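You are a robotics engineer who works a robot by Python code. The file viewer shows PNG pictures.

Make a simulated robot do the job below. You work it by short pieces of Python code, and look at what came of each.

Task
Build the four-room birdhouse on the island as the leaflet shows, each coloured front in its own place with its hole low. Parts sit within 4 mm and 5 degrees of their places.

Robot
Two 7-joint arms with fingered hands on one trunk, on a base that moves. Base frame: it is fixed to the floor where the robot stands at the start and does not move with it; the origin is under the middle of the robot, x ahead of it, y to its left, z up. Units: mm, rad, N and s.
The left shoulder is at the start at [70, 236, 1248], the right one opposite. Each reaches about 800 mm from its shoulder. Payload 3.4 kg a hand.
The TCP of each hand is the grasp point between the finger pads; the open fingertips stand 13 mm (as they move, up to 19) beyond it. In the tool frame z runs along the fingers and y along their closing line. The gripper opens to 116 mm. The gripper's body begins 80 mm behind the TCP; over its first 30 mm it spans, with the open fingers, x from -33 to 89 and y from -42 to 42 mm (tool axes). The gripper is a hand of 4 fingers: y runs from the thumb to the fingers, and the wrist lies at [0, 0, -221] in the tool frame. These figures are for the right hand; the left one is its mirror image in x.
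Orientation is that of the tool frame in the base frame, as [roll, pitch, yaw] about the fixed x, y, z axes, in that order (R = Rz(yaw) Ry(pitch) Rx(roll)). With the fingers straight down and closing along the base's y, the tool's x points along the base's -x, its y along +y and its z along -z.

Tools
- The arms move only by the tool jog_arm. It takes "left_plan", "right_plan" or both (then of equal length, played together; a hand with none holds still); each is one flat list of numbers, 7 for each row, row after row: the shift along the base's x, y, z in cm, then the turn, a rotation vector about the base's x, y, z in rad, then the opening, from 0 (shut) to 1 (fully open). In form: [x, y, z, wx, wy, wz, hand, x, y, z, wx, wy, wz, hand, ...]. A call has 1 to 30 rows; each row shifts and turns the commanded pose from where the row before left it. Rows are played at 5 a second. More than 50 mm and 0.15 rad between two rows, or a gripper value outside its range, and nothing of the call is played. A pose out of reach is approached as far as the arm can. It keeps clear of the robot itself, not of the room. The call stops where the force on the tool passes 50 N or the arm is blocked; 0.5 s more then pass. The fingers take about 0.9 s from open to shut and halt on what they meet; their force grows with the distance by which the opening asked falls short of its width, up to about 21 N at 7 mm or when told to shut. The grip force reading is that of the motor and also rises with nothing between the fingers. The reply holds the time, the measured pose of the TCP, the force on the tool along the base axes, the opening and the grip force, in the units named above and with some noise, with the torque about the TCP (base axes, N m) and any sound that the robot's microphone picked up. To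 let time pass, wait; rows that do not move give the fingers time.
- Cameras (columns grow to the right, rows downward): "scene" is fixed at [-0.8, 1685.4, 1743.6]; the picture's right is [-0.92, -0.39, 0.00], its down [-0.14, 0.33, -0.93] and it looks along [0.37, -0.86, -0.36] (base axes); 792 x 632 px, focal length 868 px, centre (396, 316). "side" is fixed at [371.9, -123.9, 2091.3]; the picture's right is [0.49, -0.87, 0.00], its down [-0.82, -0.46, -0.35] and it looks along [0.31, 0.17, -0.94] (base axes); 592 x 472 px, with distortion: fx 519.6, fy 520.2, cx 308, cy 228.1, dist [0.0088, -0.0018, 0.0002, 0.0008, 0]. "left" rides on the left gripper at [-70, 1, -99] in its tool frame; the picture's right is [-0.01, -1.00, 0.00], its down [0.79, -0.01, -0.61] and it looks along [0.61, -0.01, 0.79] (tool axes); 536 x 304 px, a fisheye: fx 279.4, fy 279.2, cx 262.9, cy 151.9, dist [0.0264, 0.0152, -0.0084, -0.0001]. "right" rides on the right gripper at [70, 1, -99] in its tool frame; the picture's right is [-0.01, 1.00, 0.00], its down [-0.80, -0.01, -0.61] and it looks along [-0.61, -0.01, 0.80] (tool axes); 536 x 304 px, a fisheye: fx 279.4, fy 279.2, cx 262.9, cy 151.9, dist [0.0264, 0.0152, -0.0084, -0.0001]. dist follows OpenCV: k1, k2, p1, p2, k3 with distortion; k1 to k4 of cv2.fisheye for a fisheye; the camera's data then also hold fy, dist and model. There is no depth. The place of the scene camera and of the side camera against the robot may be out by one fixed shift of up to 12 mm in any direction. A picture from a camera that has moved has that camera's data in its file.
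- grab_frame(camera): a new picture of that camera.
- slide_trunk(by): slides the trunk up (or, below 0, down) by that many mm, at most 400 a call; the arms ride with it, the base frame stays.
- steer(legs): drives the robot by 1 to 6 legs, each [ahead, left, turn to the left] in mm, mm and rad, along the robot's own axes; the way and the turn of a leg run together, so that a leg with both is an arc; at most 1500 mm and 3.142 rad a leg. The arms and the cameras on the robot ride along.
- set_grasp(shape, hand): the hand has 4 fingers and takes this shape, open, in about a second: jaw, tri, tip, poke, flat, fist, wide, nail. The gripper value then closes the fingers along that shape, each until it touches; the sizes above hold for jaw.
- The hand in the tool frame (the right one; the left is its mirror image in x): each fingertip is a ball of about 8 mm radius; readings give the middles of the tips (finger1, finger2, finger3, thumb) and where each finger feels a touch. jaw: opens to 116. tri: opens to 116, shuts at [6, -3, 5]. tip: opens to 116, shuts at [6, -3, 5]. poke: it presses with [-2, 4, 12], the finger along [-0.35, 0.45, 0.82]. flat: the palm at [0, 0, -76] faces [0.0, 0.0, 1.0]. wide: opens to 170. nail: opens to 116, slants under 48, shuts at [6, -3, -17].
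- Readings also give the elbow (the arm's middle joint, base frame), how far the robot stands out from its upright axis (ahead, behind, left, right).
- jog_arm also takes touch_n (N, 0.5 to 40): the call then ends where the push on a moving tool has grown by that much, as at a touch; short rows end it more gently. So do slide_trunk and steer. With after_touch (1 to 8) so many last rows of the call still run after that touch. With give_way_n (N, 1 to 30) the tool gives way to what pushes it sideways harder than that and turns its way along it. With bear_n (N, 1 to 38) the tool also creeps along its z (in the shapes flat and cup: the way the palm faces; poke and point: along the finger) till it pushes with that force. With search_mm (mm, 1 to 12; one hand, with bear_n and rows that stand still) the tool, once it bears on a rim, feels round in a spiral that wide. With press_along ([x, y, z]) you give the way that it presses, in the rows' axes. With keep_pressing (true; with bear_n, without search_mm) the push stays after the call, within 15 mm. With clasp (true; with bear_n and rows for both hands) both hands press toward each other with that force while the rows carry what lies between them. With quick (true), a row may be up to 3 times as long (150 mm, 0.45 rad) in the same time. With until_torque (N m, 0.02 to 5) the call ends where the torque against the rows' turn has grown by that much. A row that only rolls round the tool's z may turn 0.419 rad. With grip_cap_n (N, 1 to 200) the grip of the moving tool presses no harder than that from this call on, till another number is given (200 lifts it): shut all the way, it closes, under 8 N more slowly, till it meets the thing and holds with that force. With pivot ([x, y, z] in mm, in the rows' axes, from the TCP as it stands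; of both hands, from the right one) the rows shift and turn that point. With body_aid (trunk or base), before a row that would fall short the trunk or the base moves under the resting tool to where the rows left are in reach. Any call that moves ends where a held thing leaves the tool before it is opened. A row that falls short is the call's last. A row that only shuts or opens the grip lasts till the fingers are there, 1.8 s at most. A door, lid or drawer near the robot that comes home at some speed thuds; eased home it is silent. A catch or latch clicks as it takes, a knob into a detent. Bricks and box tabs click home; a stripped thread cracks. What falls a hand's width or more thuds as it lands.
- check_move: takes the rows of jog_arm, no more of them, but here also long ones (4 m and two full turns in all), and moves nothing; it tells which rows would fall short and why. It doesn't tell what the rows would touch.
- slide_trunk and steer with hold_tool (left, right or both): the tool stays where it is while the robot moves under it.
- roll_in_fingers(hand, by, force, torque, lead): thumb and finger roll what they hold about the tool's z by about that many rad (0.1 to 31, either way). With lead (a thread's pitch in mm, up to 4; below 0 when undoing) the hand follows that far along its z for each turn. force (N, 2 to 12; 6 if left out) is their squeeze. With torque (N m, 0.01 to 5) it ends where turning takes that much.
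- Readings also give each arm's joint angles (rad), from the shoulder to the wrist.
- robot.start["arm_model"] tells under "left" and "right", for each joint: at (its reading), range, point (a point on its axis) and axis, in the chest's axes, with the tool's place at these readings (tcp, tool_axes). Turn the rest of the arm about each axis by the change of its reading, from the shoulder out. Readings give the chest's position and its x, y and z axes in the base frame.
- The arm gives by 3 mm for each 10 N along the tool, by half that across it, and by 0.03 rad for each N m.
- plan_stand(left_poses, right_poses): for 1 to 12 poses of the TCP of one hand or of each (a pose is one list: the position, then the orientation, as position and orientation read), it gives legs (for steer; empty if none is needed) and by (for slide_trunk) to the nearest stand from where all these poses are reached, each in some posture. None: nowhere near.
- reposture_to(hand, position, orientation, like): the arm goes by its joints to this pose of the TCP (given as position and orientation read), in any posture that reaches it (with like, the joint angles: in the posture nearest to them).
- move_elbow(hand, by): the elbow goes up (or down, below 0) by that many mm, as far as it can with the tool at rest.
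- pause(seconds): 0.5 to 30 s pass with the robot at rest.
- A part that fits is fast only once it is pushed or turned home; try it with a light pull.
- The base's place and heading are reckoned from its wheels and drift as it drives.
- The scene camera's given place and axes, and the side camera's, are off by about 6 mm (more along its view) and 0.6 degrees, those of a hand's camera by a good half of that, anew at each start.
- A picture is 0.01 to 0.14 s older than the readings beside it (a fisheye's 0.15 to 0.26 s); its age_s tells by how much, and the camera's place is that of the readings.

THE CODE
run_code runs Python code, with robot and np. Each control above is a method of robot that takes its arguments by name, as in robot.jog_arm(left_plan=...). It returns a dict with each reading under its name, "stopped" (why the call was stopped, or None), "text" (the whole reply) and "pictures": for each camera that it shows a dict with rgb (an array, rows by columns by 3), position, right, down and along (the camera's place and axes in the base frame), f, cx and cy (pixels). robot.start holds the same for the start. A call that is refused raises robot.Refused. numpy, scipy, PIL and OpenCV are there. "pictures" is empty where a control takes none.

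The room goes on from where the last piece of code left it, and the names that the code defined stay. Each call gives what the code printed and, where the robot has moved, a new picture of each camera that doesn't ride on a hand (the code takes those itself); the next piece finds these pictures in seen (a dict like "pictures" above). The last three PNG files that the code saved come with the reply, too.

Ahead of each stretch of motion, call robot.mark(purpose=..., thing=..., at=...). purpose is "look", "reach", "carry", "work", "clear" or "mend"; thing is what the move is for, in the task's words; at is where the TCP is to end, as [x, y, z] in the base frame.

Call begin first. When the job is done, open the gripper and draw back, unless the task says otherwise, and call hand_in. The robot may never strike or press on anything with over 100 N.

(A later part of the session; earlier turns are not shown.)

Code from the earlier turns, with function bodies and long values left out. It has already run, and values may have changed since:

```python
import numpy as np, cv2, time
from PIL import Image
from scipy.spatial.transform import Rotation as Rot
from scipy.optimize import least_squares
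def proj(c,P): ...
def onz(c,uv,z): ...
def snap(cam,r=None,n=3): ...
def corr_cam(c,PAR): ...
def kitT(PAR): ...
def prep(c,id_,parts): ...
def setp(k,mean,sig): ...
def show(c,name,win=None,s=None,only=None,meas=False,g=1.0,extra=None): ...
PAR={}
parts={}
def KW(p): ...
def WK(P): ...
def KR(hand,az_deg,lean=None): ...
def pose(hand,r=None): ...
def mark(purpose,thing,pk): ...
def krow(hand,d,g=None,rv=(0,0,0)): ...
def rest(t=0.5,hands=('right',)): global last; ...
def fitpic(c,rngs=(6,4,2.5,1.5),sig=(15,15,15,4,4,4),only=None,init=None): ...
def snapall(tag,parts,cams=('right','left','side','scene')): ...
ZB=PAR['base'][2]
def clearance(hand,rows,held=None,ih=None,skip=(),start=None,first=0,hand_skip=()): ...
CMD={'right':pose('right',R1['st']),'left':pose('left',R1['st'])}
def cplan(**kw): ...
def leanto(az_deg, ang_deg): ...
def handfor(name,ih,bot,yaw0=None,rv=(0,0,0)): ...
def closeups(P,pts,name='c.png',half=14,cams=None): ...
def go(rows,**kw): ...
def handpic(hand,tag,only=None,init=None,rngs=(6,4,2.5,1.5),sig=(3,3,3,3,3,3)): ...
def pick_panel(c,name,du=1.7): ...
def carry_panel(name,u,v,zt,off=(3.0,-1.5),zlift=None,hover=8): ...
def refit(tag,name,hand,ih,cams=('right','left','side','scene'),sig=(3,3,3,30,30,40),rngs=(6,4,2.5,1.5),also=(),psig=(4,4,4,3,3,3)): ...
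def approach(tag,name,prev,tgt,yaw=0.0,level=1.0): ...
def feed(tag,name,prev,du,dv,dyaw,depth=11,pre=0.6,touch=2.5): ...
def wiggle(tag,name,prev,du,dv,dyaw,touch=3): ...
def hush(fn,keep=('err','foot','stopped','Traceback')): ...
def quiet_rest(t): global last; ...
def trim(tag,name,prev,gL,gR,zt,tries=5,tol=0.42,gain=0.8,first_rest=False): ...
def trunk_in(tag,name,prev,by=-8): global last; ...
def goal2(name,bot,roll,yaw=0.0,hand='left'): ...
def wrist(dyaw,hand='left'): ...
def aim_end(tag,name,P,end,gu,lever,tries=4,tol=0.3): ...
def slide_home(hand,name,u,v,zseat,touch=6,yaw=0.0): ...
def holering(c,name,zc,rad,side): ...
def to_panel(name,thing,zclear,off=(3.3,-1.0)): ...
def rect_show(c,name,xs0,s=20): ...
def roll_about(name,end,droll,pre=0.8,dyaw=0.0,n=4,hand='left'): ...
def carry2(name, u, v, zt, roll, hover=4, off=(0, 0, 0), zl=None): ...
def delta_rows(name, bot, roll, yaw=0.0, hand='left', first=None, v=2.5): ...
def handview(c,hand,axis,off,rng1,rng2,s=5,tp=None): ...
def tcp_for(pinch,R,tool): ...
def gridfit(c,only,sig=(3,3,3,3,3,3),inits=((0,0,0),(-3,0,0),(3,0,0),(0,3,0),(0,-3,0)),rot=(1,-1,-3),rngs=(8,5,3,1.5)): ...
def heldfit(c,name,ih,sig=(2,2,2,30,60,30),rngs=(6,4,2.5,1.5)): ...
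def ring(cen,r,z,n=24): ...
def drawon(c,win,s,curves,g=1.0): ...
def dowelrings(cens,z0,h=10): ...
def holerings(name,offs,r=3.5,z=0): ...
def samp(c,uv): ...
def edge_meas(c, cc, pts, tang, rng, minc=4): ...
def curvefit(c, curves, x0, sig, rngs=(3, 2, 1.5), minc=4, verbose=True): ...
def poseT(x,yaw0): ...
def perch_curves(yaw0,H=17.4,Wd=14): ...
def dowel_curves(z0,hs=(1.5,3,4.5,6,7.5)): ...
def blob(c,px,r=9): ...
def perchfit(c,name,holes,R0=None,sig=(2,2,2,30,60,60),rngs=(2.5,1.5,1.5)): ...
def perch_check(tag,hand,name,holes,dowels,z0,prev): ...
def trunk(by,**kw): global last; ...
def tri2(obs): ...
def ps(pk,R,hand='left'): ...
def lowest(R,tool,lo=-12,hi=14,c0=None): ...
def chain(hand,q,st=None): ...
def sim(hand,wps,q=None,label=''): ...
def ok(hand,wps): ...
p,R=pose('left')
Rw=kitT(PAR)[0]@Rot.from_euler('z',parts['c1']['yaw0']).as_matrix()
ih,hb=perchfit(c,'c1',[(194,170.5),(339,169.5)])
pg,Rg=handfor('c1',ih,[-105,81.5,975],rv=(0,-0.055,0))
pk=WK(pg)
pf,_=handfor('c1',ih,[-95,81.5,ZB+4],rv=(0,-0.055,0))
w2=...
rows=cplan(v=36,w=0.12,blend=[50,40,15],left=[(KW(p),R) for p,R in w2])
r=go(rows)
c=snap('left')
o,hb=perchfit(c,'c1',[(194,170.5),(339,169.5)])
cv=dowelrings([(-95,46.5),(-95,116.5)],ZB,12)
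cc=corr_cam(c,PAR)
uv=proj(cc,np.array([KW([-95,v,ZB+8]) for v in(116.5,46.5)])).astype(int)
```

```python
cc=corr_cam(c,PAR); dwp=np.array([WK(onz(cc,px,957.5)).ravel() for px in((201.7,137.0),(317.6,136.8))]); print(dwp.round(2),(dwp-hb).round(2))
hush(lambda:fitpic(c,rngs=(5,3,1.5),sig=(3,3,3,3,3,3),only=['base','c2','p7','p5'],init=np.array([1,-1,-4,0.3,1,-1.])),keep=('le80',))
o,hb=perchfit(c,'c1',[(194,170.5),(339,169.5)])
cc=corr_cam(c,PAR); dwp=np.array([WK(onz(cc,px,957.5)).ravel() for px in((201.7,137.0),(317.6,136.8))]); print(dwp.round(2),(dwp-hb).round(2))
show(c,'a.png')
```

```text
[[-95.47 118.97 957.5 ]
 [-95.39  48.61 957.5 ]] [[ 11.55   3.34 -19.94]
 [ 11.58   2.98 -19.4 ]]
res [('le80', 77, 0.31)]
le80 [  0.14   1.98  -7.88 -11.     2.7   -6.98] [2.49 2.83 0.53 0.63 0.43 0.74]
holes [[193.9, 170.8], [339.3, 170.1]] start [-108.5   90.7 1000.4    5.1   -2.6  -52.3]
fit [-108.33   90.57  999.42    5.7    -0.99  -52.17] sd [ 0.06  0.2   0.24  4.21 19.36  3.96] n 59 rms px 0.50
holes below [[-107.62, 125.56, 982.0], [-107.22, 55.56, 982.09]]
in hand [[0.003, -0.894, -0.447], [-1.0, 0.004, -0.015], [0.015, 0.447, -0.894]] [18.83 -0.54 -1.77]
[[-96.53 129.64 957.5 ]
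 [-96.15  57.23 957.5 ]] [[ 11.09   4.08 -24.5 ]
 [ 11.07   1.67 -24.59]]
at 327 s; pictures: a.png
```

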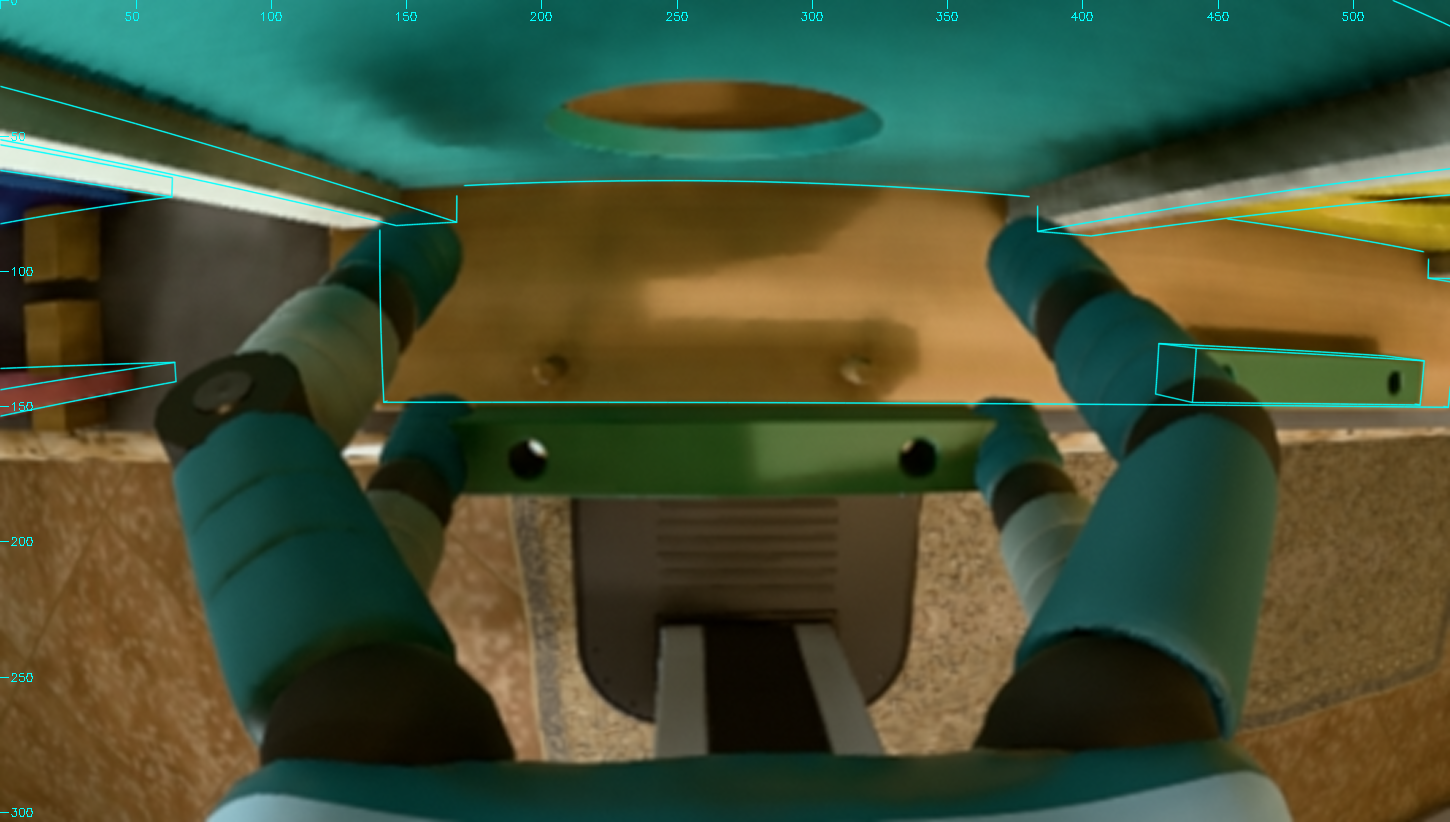

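```python
hush(lambda:fitpic(c,rngs=(3,1.5),sig=(3,3,3,3,3,3),only=[n for n in parts if n!='c1'],init=np.array([1.16,-7.58,-4.32,0.28,1.72,-2.04])),keep=('le80',))
ih=o; pr0=WK(pose('left')[0]); cL80=c
r=go({'left':np.array([krow('left',[11.6/4,3.1/4,-14.6/4])]*4)},quiet=True); rest(hands=('left',)); print('moved',WK(pose('left')[0])-pr0)
c=snap('left'); prep(c,'le81',parts); hush(lambda:fitpic(c,rngs=(4,2.5,1.5),sig=(3,3,3,3,3,3),only=[n for n in parts if n!='c1'],init=PAR['pic_le80'].copy()),keep=('le81',))
o,hb=perchfit(c,'c1',[(194,170.5),(339,169.5)]); show(c,'a.png')
```

```text
res [('le80', 252, 0.29)]
le80 [ 2.1  -5.09 -3.97  0.03  1.71 -1.3 ] [0.66 1.78 0.41 0.25 0.1  0.46]
t 328.9 stopped None
left kit [-77.89  82.37 986.6 ] az 0.06 z-axis [0.4933, -0.017, -0.8697] F [ 0.1  0.2 -0.3] T [ 0.03  0.02 -0.02] w 86.6 gf 0.1 q [1.435, 0.265, -2.379, 2.135, -2.688, 1.29, 0.759]
  | left_fingertips: [[-18.5, 50.6, 4.8], [18.8, 53.7, 4.2], [19.0, -54.3, 3.5], [-17.2, -50.8, 5.3]]
  | left_touch: [-, [19.1, 49.9, 2.5], [19.5, -50.3, 1.7], -]
moved [ 11.519   2.076 -13.5  ]
res [('le81', 141, 0.4)]
le81 [ 5.13 -1.37 -3.8   5.78  0.65  9.77] [0.98 2.76 0.57 0.47 0.13 0.58]
holes [[193.6, 170.7], [339.3, 170.3]] start [-94.5  77.  971.2  -0.8   0.7 -57.3]
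fit [-94.35  77.7  970.41  17.64 -81.66 -64.51] sd [ 0.06  0.22  0.25  4.54 20.19  4.23] n 58 rms px 0.49
holes below [[-93.75, 111.16, 950.21], [-92.71, 41.4, 955.99]]
in hand [[-0.051, -0.897, -0.44], [-0.997, 0.023, 0.068], [-0.051, 0.442, -0.896]] [16.43  1.14 -1.79]
at 329 s; pictures: scene, side, a.png
```

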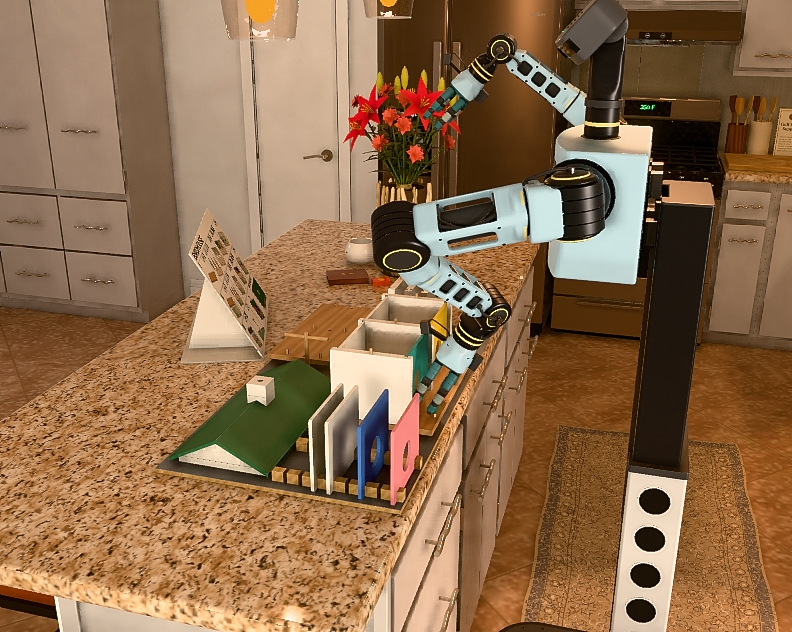

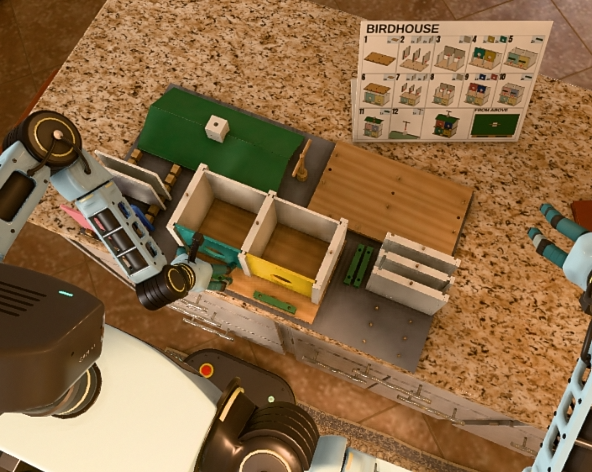

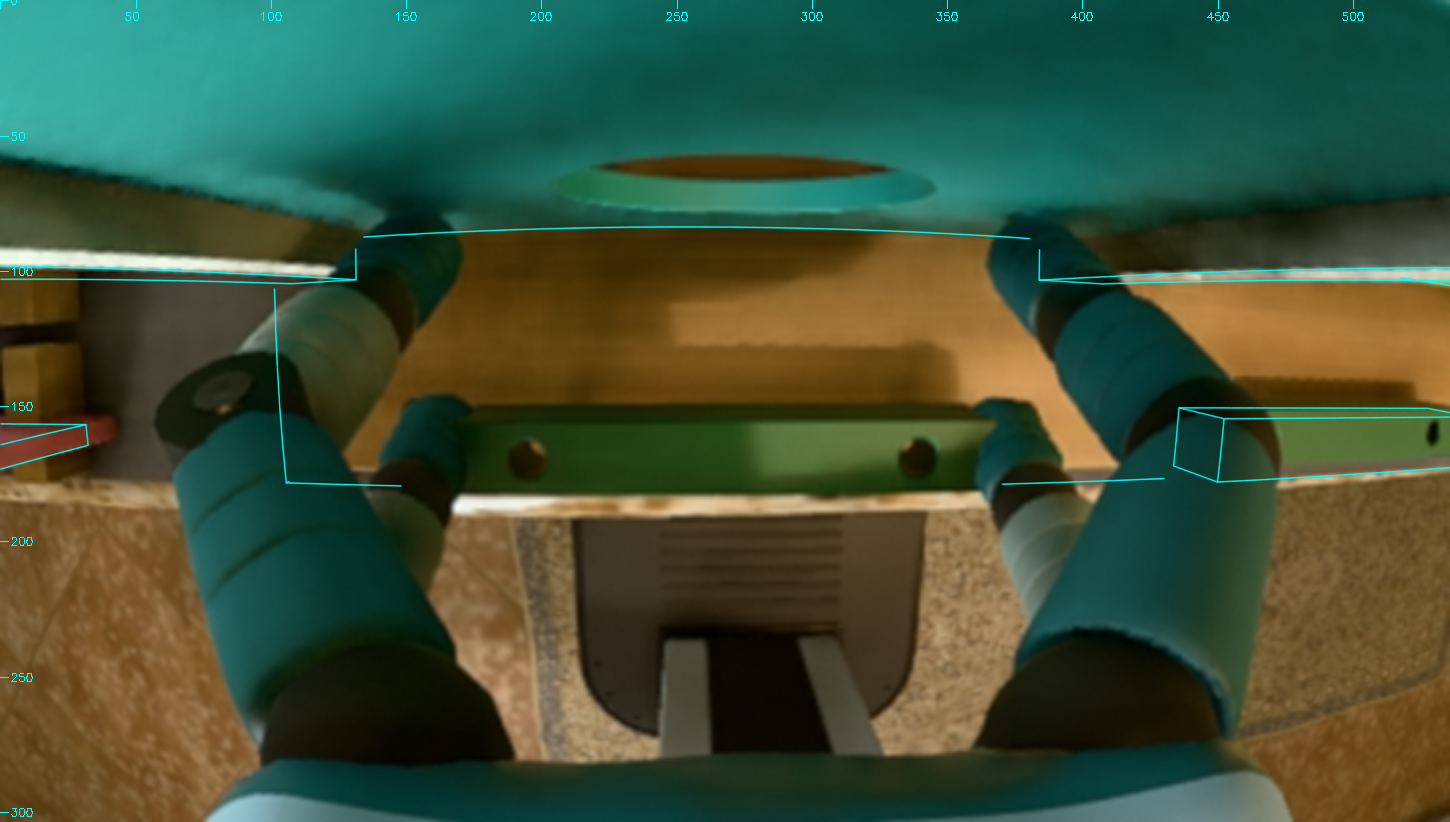

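```python
def front_curves(x,k):
    # x: u of the front face, v and z of the hole centre, z of the foot, hole radius
    P_=[];T_=[]; Rk=kitT(PAR)[0]
    for a in np.r_[np.linspace(-0.3,0.25,4),np.linspace(np.pi-0.25,np.pi+0.3,4),np.linspace(np.pi+0.5,2*np.pi-0.5,14)]:
        P_.append(KW([x[0],x[1]+x[4]*np.cos(a),x[2]+x[4]*np.sin(a)])); T_.append(Rk@[0,-np.sin(a),np.cos(a)])
    for s in np.linspace(-45,45,12): P_.append(KW([x[0],x[1]+s,x[3]])); T_.append(Rk[:,1])
    return np.array(P_),np.array(T_)
xa=curvefit(cL80,front_curves,[-51.3,81.4,1002,ZB,25],(1,2,3,0.01,0.01),rngs=(6,4,2,1.5))
PAR['pic_le81'][:]=PAR['pic_le80']
xb=curvefit(c,front_curves,xa,(2,3,2,2,0.01),rngs=(6,4,2,1.5))
o,hb2=perchfit(c,'c1',[(194,170.5),(339,169.5)])
cc=corr_cam(cL80,PAR); dwp=np.array([WK(onz(cc,px,957.5)).ravel() for px in((201.7,137.0),(317.6,136.8))])
print('error',(dwp+(xb-xa)[:3]-hb2).round(2))
Image.fromarray(np.vstack([drawon(k,(150,20,380,100),6,[front_curves(x_,k)[0][8:22],front_curves(x_,k)[0][22:],front_curves(x_,k)[0][:4],front_curves(x_,k)[0][4:8]],0.7) for k,x_ in((cL80,xa),(c,xb))])).save('a.png')
```

```text
fit [-51.45  81.43 996.75 946.83  25.  ] sd [0.07 0.24 0.5  0.01 0.01] n 31 rms px 0.40
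fit [ -51.05   81.06 1003.63  954.45   25.  ] sd [0.31 0.58 2.84 3.15 0.01] n 31 rms px 0.45
holes [[193.6, 170.7], [339.3, 170.3]] start [-94.5  83.4 982.3  -1.4   4.4 -54.2]
fit [-94.29  84.15 981.47  17.22 -77.91 -61.5 ] sd [ 0.06  0.22  0.25  4.57 20.18  4.23] n 58 rms px 0.49
holes below [[-93.74, 117.68, 961.4], [-92.7, 47.91, 966.92]]
in hand [[-0.051, -0.897, -0.439], [-0.997, 0.023, 0.068], [-0.051, 0.442, -0.896]] [16.43  1.14 -1.79]
error [[-1.18  0.56  2.98]
 [-2.15  0.29 -2.54]]
at 329 s; pictures: a.png
```

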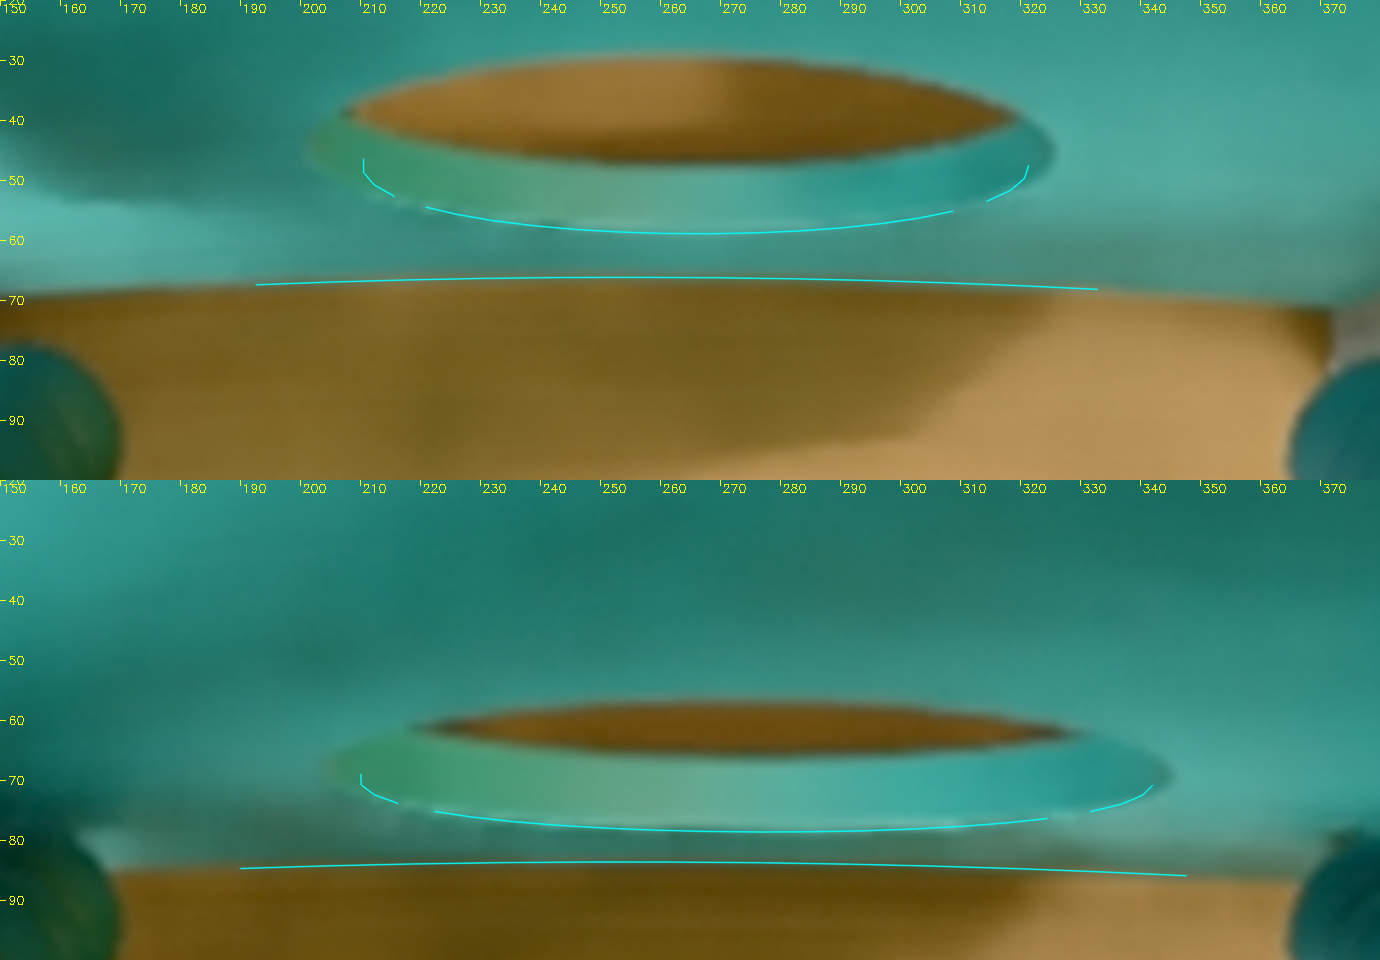

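```python
cc=corr_cam(cL80,PAR)
def onu(cc,px,u):
    o=WK(cc['position']); d=WK(onz(cc,px,0).ravel())-o; return o+d*(u-o[0])/d[0]
pts=np.array([onu(cc,(201.3,44.6),-51.45),onu(cc,(326,45.4),-51.45),WK(onz(cc,(262,66.3),ZB)).ravel()]); print(pts.round(1))
def res(t):
    uv=proj(cc,np.array([KW(p-t) for p in pts])); return np.r_[uv[0]-(203.3,67.2),uv[1]-(345.5,68.6),2*(uv[2,1]-84.2)]
so=least_squares(res,[11.5,3,-14]); print(so.x.round(2),so.fun.round(2))
```

```text
[[ -51.4  109.  1006.8]
 [ -51.4   56.2 1007.2]
 [ -51.6   82.1  946.8]]
[ 12.5    3.78 -14.82] [-0.16  0.67  0.15  0.97 -1.26]
at 329 s; pictures: none, as the robot has not moved
```

```python
z0=WK(pose('left')[0])[2]
r=go({'left':np.array([krow('left',[-0.3,-0.1,-1.5])]*2+[krow('left',[0,0,-1.7])]*5)},touch_n=2.5,quiet=True); print(r['stopped']); rest(hands=('left',)); print('went',z0-WK(pose('left')[0])[2])
c=snap('left'); prep(c,'le82',parts); Image.fromarray(drawon(c,(120,60,420,200),5,[],0.7)).save('a.png')
```

```text
stopped in row 5 (left hand): the force on the tool changed by as much as was asked; the commanded pose now lies on the row's line, as far along as the tool got
t 330.8 stopped None
left kit [-78.18  81.59 984.  ] az 0.12 z-axis [0.4942, -0.0175, -0.8692] F [ 0.4 -1.   0.6] T [0.01 0.01 0.03] w 86.6 gf 0.1 q [1.426, 0.264, -2.381, 2.128, -2.695, 1.29, 0.763]
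  | left_fingertips: [[-18.5, 50.6, 4.8], [18.9, 52.5, 4.6], [19.0, -54.3, 3.5], [-17.2, -50.8, 5.3]]
  | left_touch: [-, [18.9, 50.0, 2.3], [18.6, -49.2, 3.0], -]
went 2.6000000000000227
at 331 s; pictures: scene, side, a.png
```

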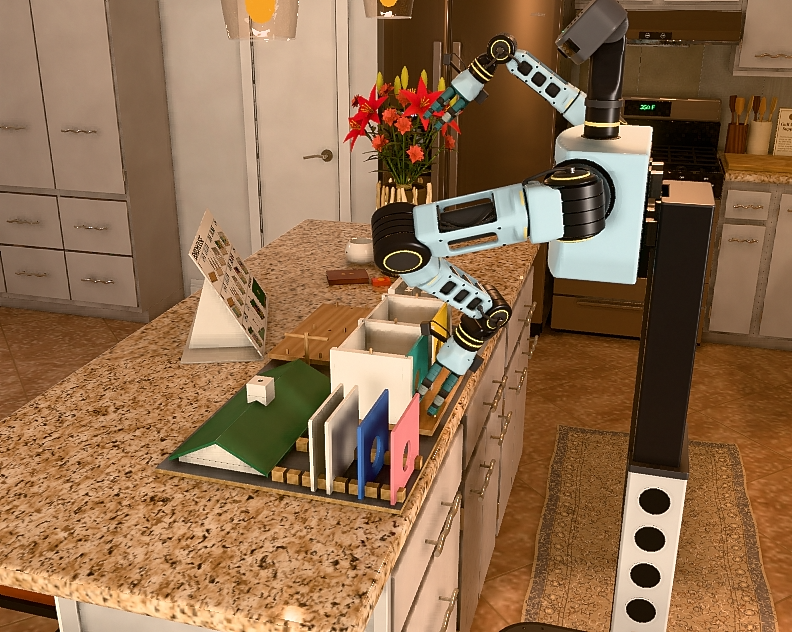

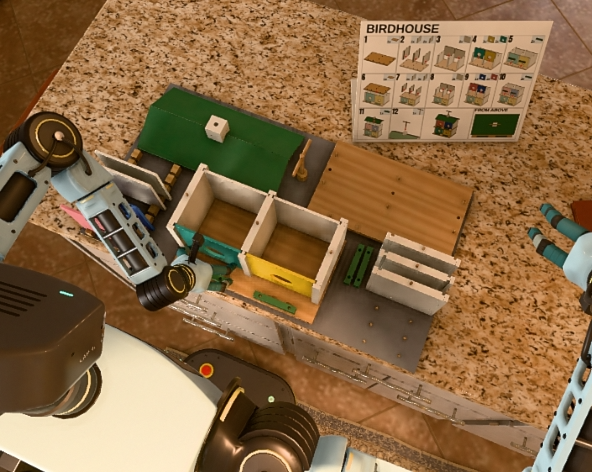

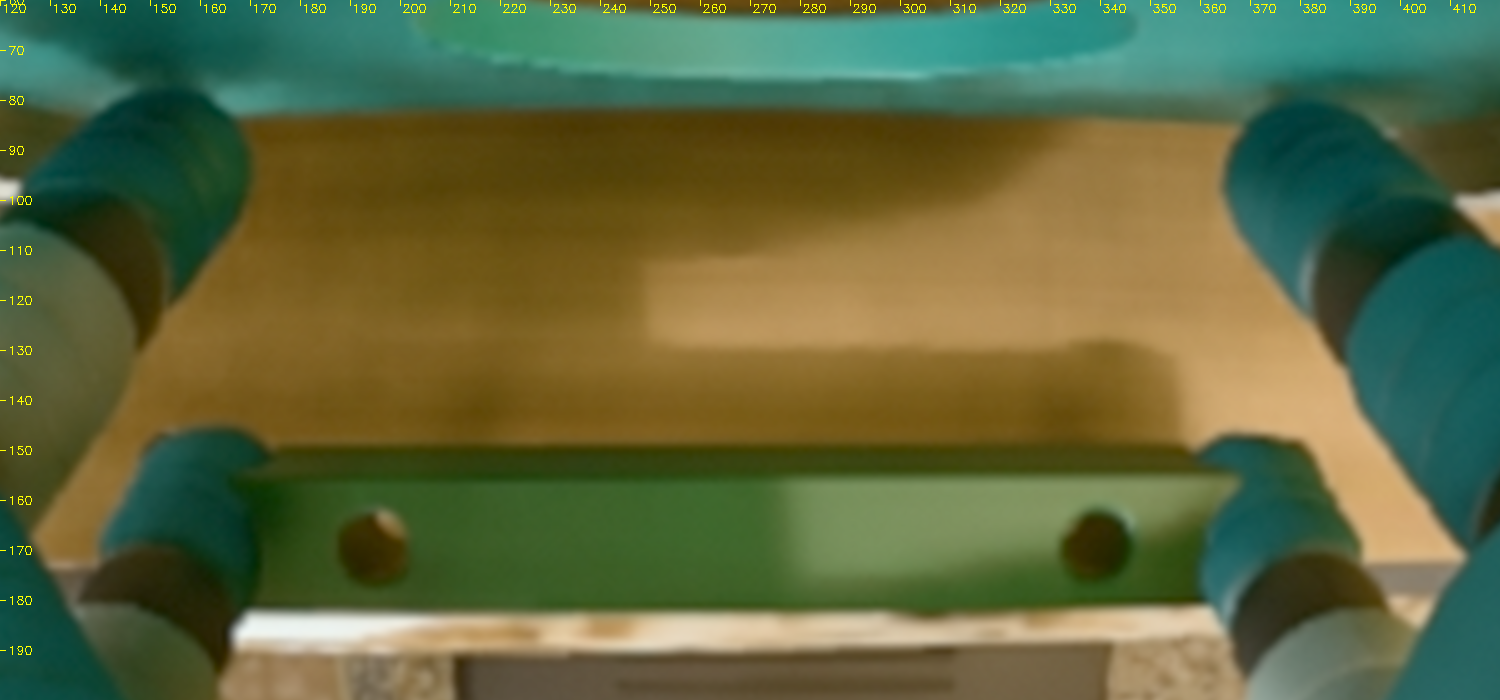

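```python
import inspect
P=snapall('83',None) if False else None
import PIL.Image as Im
pics={}
for cam in ('left','side','scene','right'):
    pics[cam]=snap(cam)
    print(cam,pics[cam].keys())
def sv(a,name,s=1):
    im=Im.fromarray(np.clip(a,0,255).astype(np.uint8))
    im=im.resize((int(im.width*s),int(im.height*s)),Im.BICUBIC); im.save(name)
sv(pics['left']['rgb'],'a.png',2.5)
sv(pics['side']['rgb'],'b.png',2)
sv(pics['scene']['rgb'],'c.png',1.6)
print(CMD.keys()); print(CMD['left']); print(pose('left'))
print(list(parts.keys()) if isinstance(parts,dict) else [p['name'] for p in parts])
```

```text
left dict_keys(['position', 'right', 'down', 'along', 'f', 'cx', 'cy', 'fy', 'dist', 'model', 'age_s', 'rgb', 'flt', 'name', 'st'])
side dict_keys(['position', 'right', 'down', 'along', 'f', 'cx', 'cy', 'fy', 'dist', 'model', 'age_s', 'rgb', 'flt', 'name', 'st'])
scene dict_keys(['position', 'right', 'down', 'along', 'f', 'cx', 'cy', 'age_s', 'rgb', 'flt', 'name', 'st'])
right dict_keys(['position', 'right', 'down', 'along', 'f', 'cx', 'cy', 'fy', 'dist', 'model', 'age_s', 'rgb', 'flt', 'name', 'st'])
dict_keys(['right', 'left'])
(array([554.967, 213.402, 983.9  ]), array([[-0.863, -0.108,  0.494],
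       [-0.101,  0.994,  0.042],
       [-0.496, -0.014, -0.868]]))
(array([554.8, 209.4, 984. ]), array([[-0.863, -0.109,  0.493],
       [-0.103,  0.994,  0.04 ],
       [-0.494, -0.016, -0.869]]))
['base', 'floor', 'w0', 'w1', 'w2', 'w3', 'w4', 'w5', 'p0', 'p1', 'p2', 'p3', 'p4', 'p5', 'p6', 'p7', 'c1', 'c2', 'c3', 'c4', 'chim', 'roofb', 'roofc', 'vbar', 'vstem', 'vhold']
at 331 s; pictures: a.png, b.png, c.png
```

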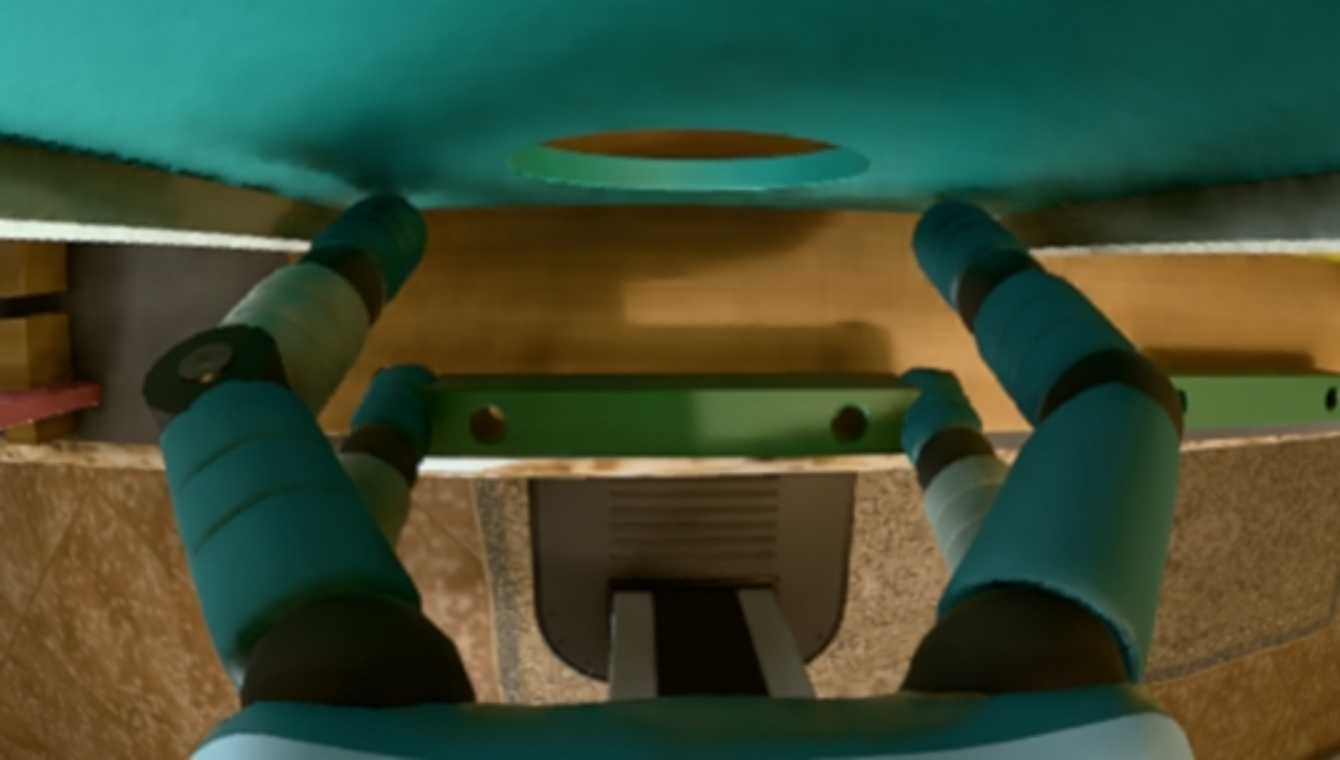

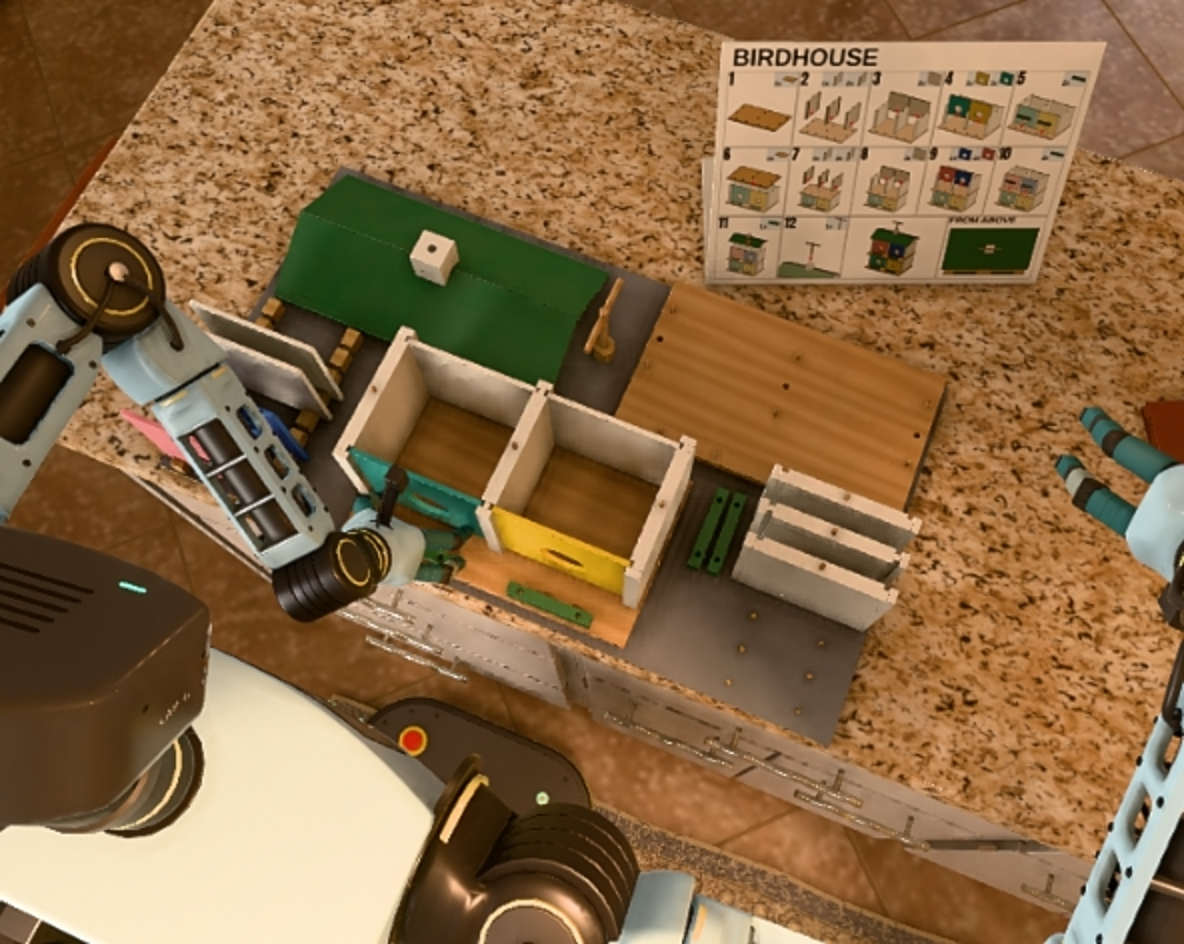

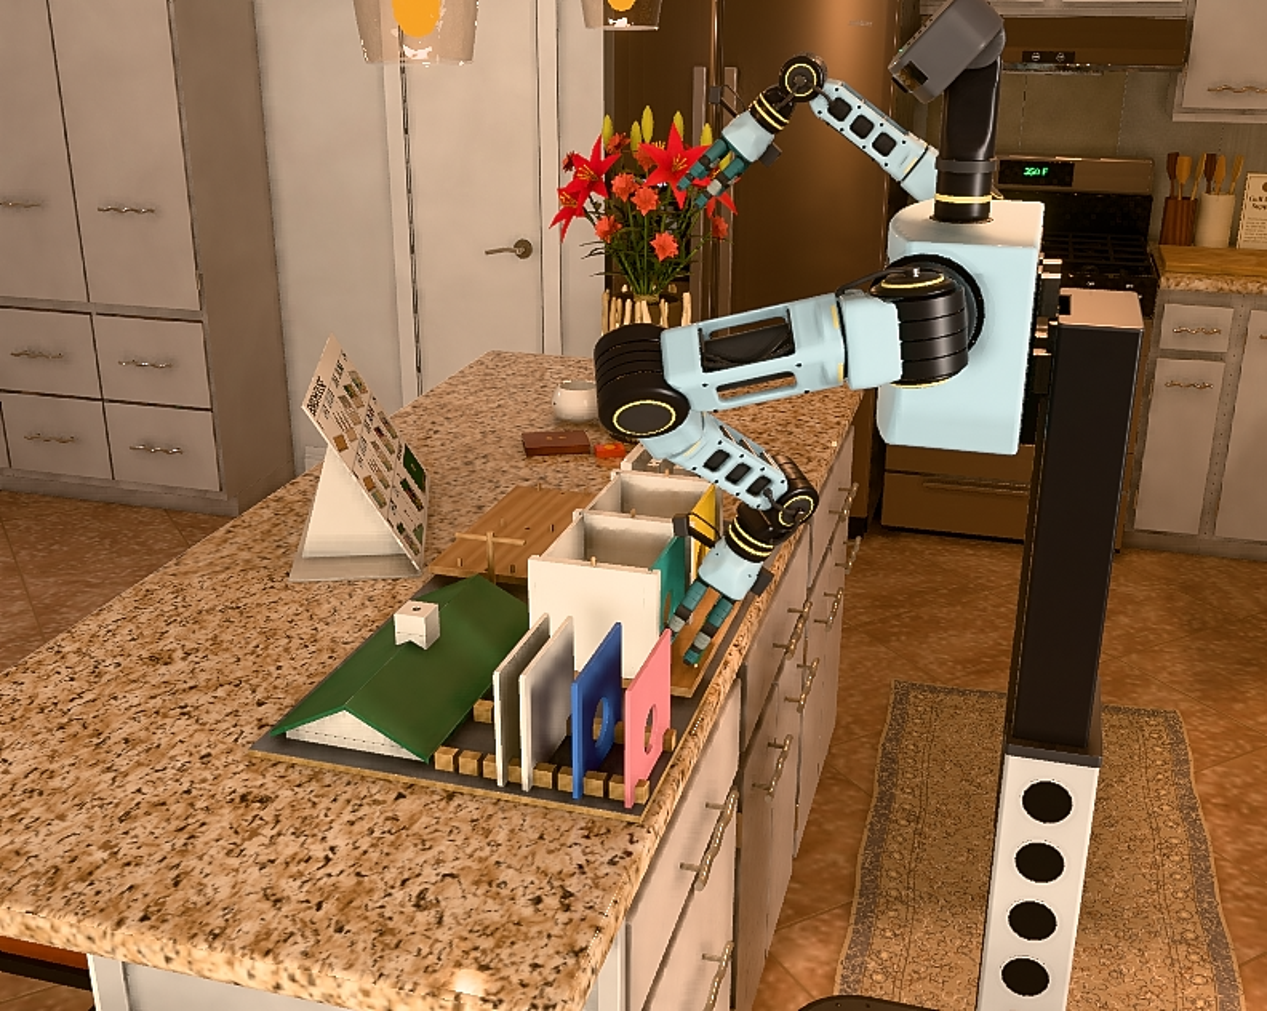

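```python
cl=snap('left',n=10)
a=cl['flt'] if 'flt' in cl else cl['rgb']
print(a.shape,a.dtype,a.max())
def cropim(a,x0,y0,x1,y1,s,g=1.0):
    b=np.clip(a[y0:y1,x0:x1].astype(float)/255,0,1)**g*255
    return Im.fromarray(b.astype(np.uint8)).resize((int((x1-x0)*s),int((y1-y0)*s)),Im.BICUBIC)
im=Im.new('RGB',(1300,900))
im.paste(cropim(cl['rgb'],180,155,212,185,18,0.7),(0,0)); im.paste(cropim(cl['rgb'],323,155,355,185,18,0.7),(640,0))
im.paste(cropim(cL80['rgb'],140,110,400,180,5,0.8),(0,550))
im.save('a.png')
print(cL80.keys()); print(c.keys())
for cc in (cL80,c,cl): print(WK(cc['position']), cc.get('id'))
print(parts['c1']); print(parts['c2'])
print({k:np.round(v,2) for k,v in PAR.items() if not k.startswith('pic') and len(k)<6})
```

```text
(304, 536, 3) float32 233.2
dict_keys(['position', 'right', 'down', 'along', 'f', 'cx', 'cy', 'fy', 'dist', 'model', 'age_s', 'rgb', 'flt', 'name', 'st', 'id', 'parts', 'spl', 'pts', 'M'])
dict_keys(['position', 'right', 'down', 'along', 'f', 'cx', 'cy', 'fy', 'dist', 'model', 'age_s', 'rgb', 'flt', 'name', 'st', 'id', 'parts', 'spl', 'pts', 'M'])
[ -77.127   81.975 1120.4  ] le80
[ -66.11    84.915 1104.4  ] le82
[ -66.11    84.915 1104.4  ] None
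{'pose': 'c1_le81', 'dim': 'd_perch', 'edges': range(0, 12), 'yaw0': -1.5707963267948966, 'nofit': True}
{'pose': 'c2_f254', 'dim': 'd_perch', 'edges': range(0, 12), 'yaw0': -1.5707963267948966}
{'kit': array([641.93, 137.44,   0.  , 116.46]), 'base': array([  0.  ,   0.  , 946.83,   0.  ,   0.  ,   0.  ]), 'floor': array([ 237.76, -234.68,  952.83,    1.74,    0.  ,    0.  ]), 'w0': array([ 106.95, -334.93, 1067.37,    0.44,    0.  ,    0.  ]), 'w1': array([  67.12, -334.67, 1067.39,    1.27,    0.  ,    0.  ]), 'w2': array([  27.21, -334.84, 1067.37,    0.35,    0.  ,    0.  ]), 'w3': array([ -12.75, -334.87, 1067.39,    1.1 ,    0.  ,    0.  ]), 'w4': array([ -52.66, -334.92, 1067.38,    0.98,    0.  ,    0.  ]), 'w5': array([ -92.65, -334.8 , 1067.4 ,    1.04,    0.  ,    0.  ]), 'p0': array([ 101.41,  335.25, 1064.38,    3.89,    2.83,    1.64]), 'p1': array([  72.97,  334.65, 1064.38,    0.96,    0.58,   -0.1 ]), 'p2': array([  44.45,  334.49, 1064.39,   -1.74,   -1.4 ,    1.17]), 'p3': array([  16.01,  334.83, 1064.39,    1.14,   -0.29,    0.42]), 'p4': array([ -12.51,  334.48, 1064.38,   -1.1 ,   -0.46,   -1.05]), 'p5': array([ -41.02,  334.45, 1064.38,   -1.29,   -2.13,   -1.36]), 'p6': array([ -69.41,  334.81, 1064.38,   -0.36,   -1.02,   -0.42]), 'p7': array([ -97.54,  334.23, 1064.4 ,    0.23,    1.19,    3.91]), 'c1': array([-54.97, 211.8 , 944.75,   0.27,   0.  ,   0.  ]), 'c2': array([209.72, -37.71, 944.75,  44.45,   0.  ,   0.  ]), 'c3': array([  60.98, -212.05,  944.75,    6.03,    0.  ,    0.  ]), 'c4': array([  63.01, -233.76,  944.75,   15.36,    0.  ,    0.  ]), 'chim': array([ 230.15,  211.06, 1021.57,   12.97,    0.  ,    0.  ]), 'roofb': array([230., 210., 943.,   0.,   0.,   0.]), 'roofc': array([230., 210., 985.,   0.,   0.,   0.]), 'mat': array([927.38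]), 'w5a': array([  17.31,  165.24, 1103.37,   -7.72,   -5.84,   -4.04]), 'w5_6': array([  19.89,  162.79, 1086.82,    1.92,    0.95,    0.82]), 'w5f': array([  19.69,  162.82, 1086.9 ,    6.81,    0.61,    0.55]), 'w4_8': array([  19.14,    0.91, 1102.73,    6.22,   -8.24,   -6.47]), 'w3_10': array([  22.55, -162.17, 1103.12,    9.83,    5.69,    5.88]), 'p0_14': array([  89.05,  159.65, 1243.76,    9.26,   -2.83,  -35.8 ]), 'p0_15': array([  89.77,   80.52, 1232.91,  -13.7 ,   -7.49,   47.16]), 'p0_16': array([  88.29,   82.92, 1226.08,   -4.5 ,    8.76,    0.93]), 'p0_17': array([  87.7 ,   80.77, 1223.39,    6.49,   -7.47,   -1.41]), 'p0_18': array([  87.58,   82.65, 1213.6 ,   -3.68,   -4.27,    0.73]), 'p1_20': array([  88.04,  -84.84, 1230.9 ,   14.27,   -0.98,  -10.38]), 'p1_21': array([  88.49,  -81.14, 1226.08,    3.59,   -1.17,   -2.06]), 'p1_22': array([  87.17,  -81.02, 1223.41,   -7.79,    8.7 ,   -5.72]), 'p1_23': array([  86.94,  -81.98, 1222.4 ,    2.62,   21.12,  -11.91]), 'p1_24': array([  88.17,  -81.49, 1225.72,   -8.46,  -15.62,   10.24]), 'p1_28': array([  87.42,  -76.04, 1228.13,    7.36,  -38.84,    8.07]), 'p1_30': array([  86.39,  -75.5 , 1226.22,  -27.16,  -29.89,    2.93]), 'p1_31': array([  86.84,  -75.07, 1228.08,  -26.44,  -34.66,    8.27]), 'p1_33': array([  86.93,  -75.27, 1222.44,  -15.64,  -33.04,    4.96]), 'p1_34': array([  86.43,  -75.79, 1220.6 ,   -6.48,  -43.3 ,   -1.03]), 'p1_35': array([  87.02,  -76.29, 1221.18,   10.37,  -43.14,   -4.61]), 'p1_36': array([  86.54,  -75.89, 1216.65,   -1.14,  -38.94,  -11.37]), 'p4_39': array([ -46.52,  -78.78, 1230.91,    1.92,   -0.8 ,  -16.3 ]), 'p4_40': array([ -48.1 ,  -85.45, 1227.62,   -4.13,   31.82,    8.71]), 'p4_41': array([ -47.25,  -84.68, 1228.39,   -4.65,   26.87,    8.59]), 'p4_44':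 array([ -47.06,  -84.97, 1225.71,  -12.63,   20.38,   13.48]), 'p4_45': array([ -46.43,  -79.99, 1221.93,  -13.16,  -40.36,   18.28]), 'p4_46': array([ -46.5 ,  -77.14, 1221.32,  -12.92,  -34.12,   16.13]), 'p4_47': array([ -46.48,  -77.17, 1221.41,    9.92,  -18.82,   14.78]), 'p4_48': array([ -48.92,  -82.59, 1084.91,    3.89,    9.72,    0.72]), 'p6_51': array([ -46.05,   87.35, 1230.93,    5.43,  -44.8 ,  -13.63]), 'p6_52': array([ -48.41,   86.1 , 1223.76,    4.31,  -48.33,   -3.71]), 'p6_53': array([ -48.48,   85.49, 1218.36,   -2.53,  -29.21,    1.78]), 'p6_54': array([ -48.57,   81.28, 1085.33,   -2.47,   -0.99,    3.62]), 'c1b': array([  0.68, 196.83, 944.76, -36.77,  -0.  ,   0.  ]), 'c1c': array([  2.16, 196.37, 944.75, -31.36,  -0.  ,   0.  ]), 'c1d': array([  2.06, 195.75, 944.8 , -40.22,  -0.52,  -2.18]), 'c1_61': array([ -97.38,   71.95,  990.88, -147.33, -123.67,   18.59]), 'vbar': array([ 225.5,  -12.6, 1033. ,    0. ,    0. ,    0. ]), 'dvbar': array([100.,   8.,   8.]), 'vstem': array([ 225. ,  -12.7, 1038. ,    0. ,    0. ,    0. ]), 'vhold': array([225., -13., 965.,   0.,   0.,   0.]), 'c2b': array([209.71, -37.79, 944.73,  67.46,  -0.  ,   0.  ]), 'c1e': array([-353.75,  206.39,  260.58,   -1.64,   -1.05,    1.16])}
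at 331 s; pictures: a.png
```

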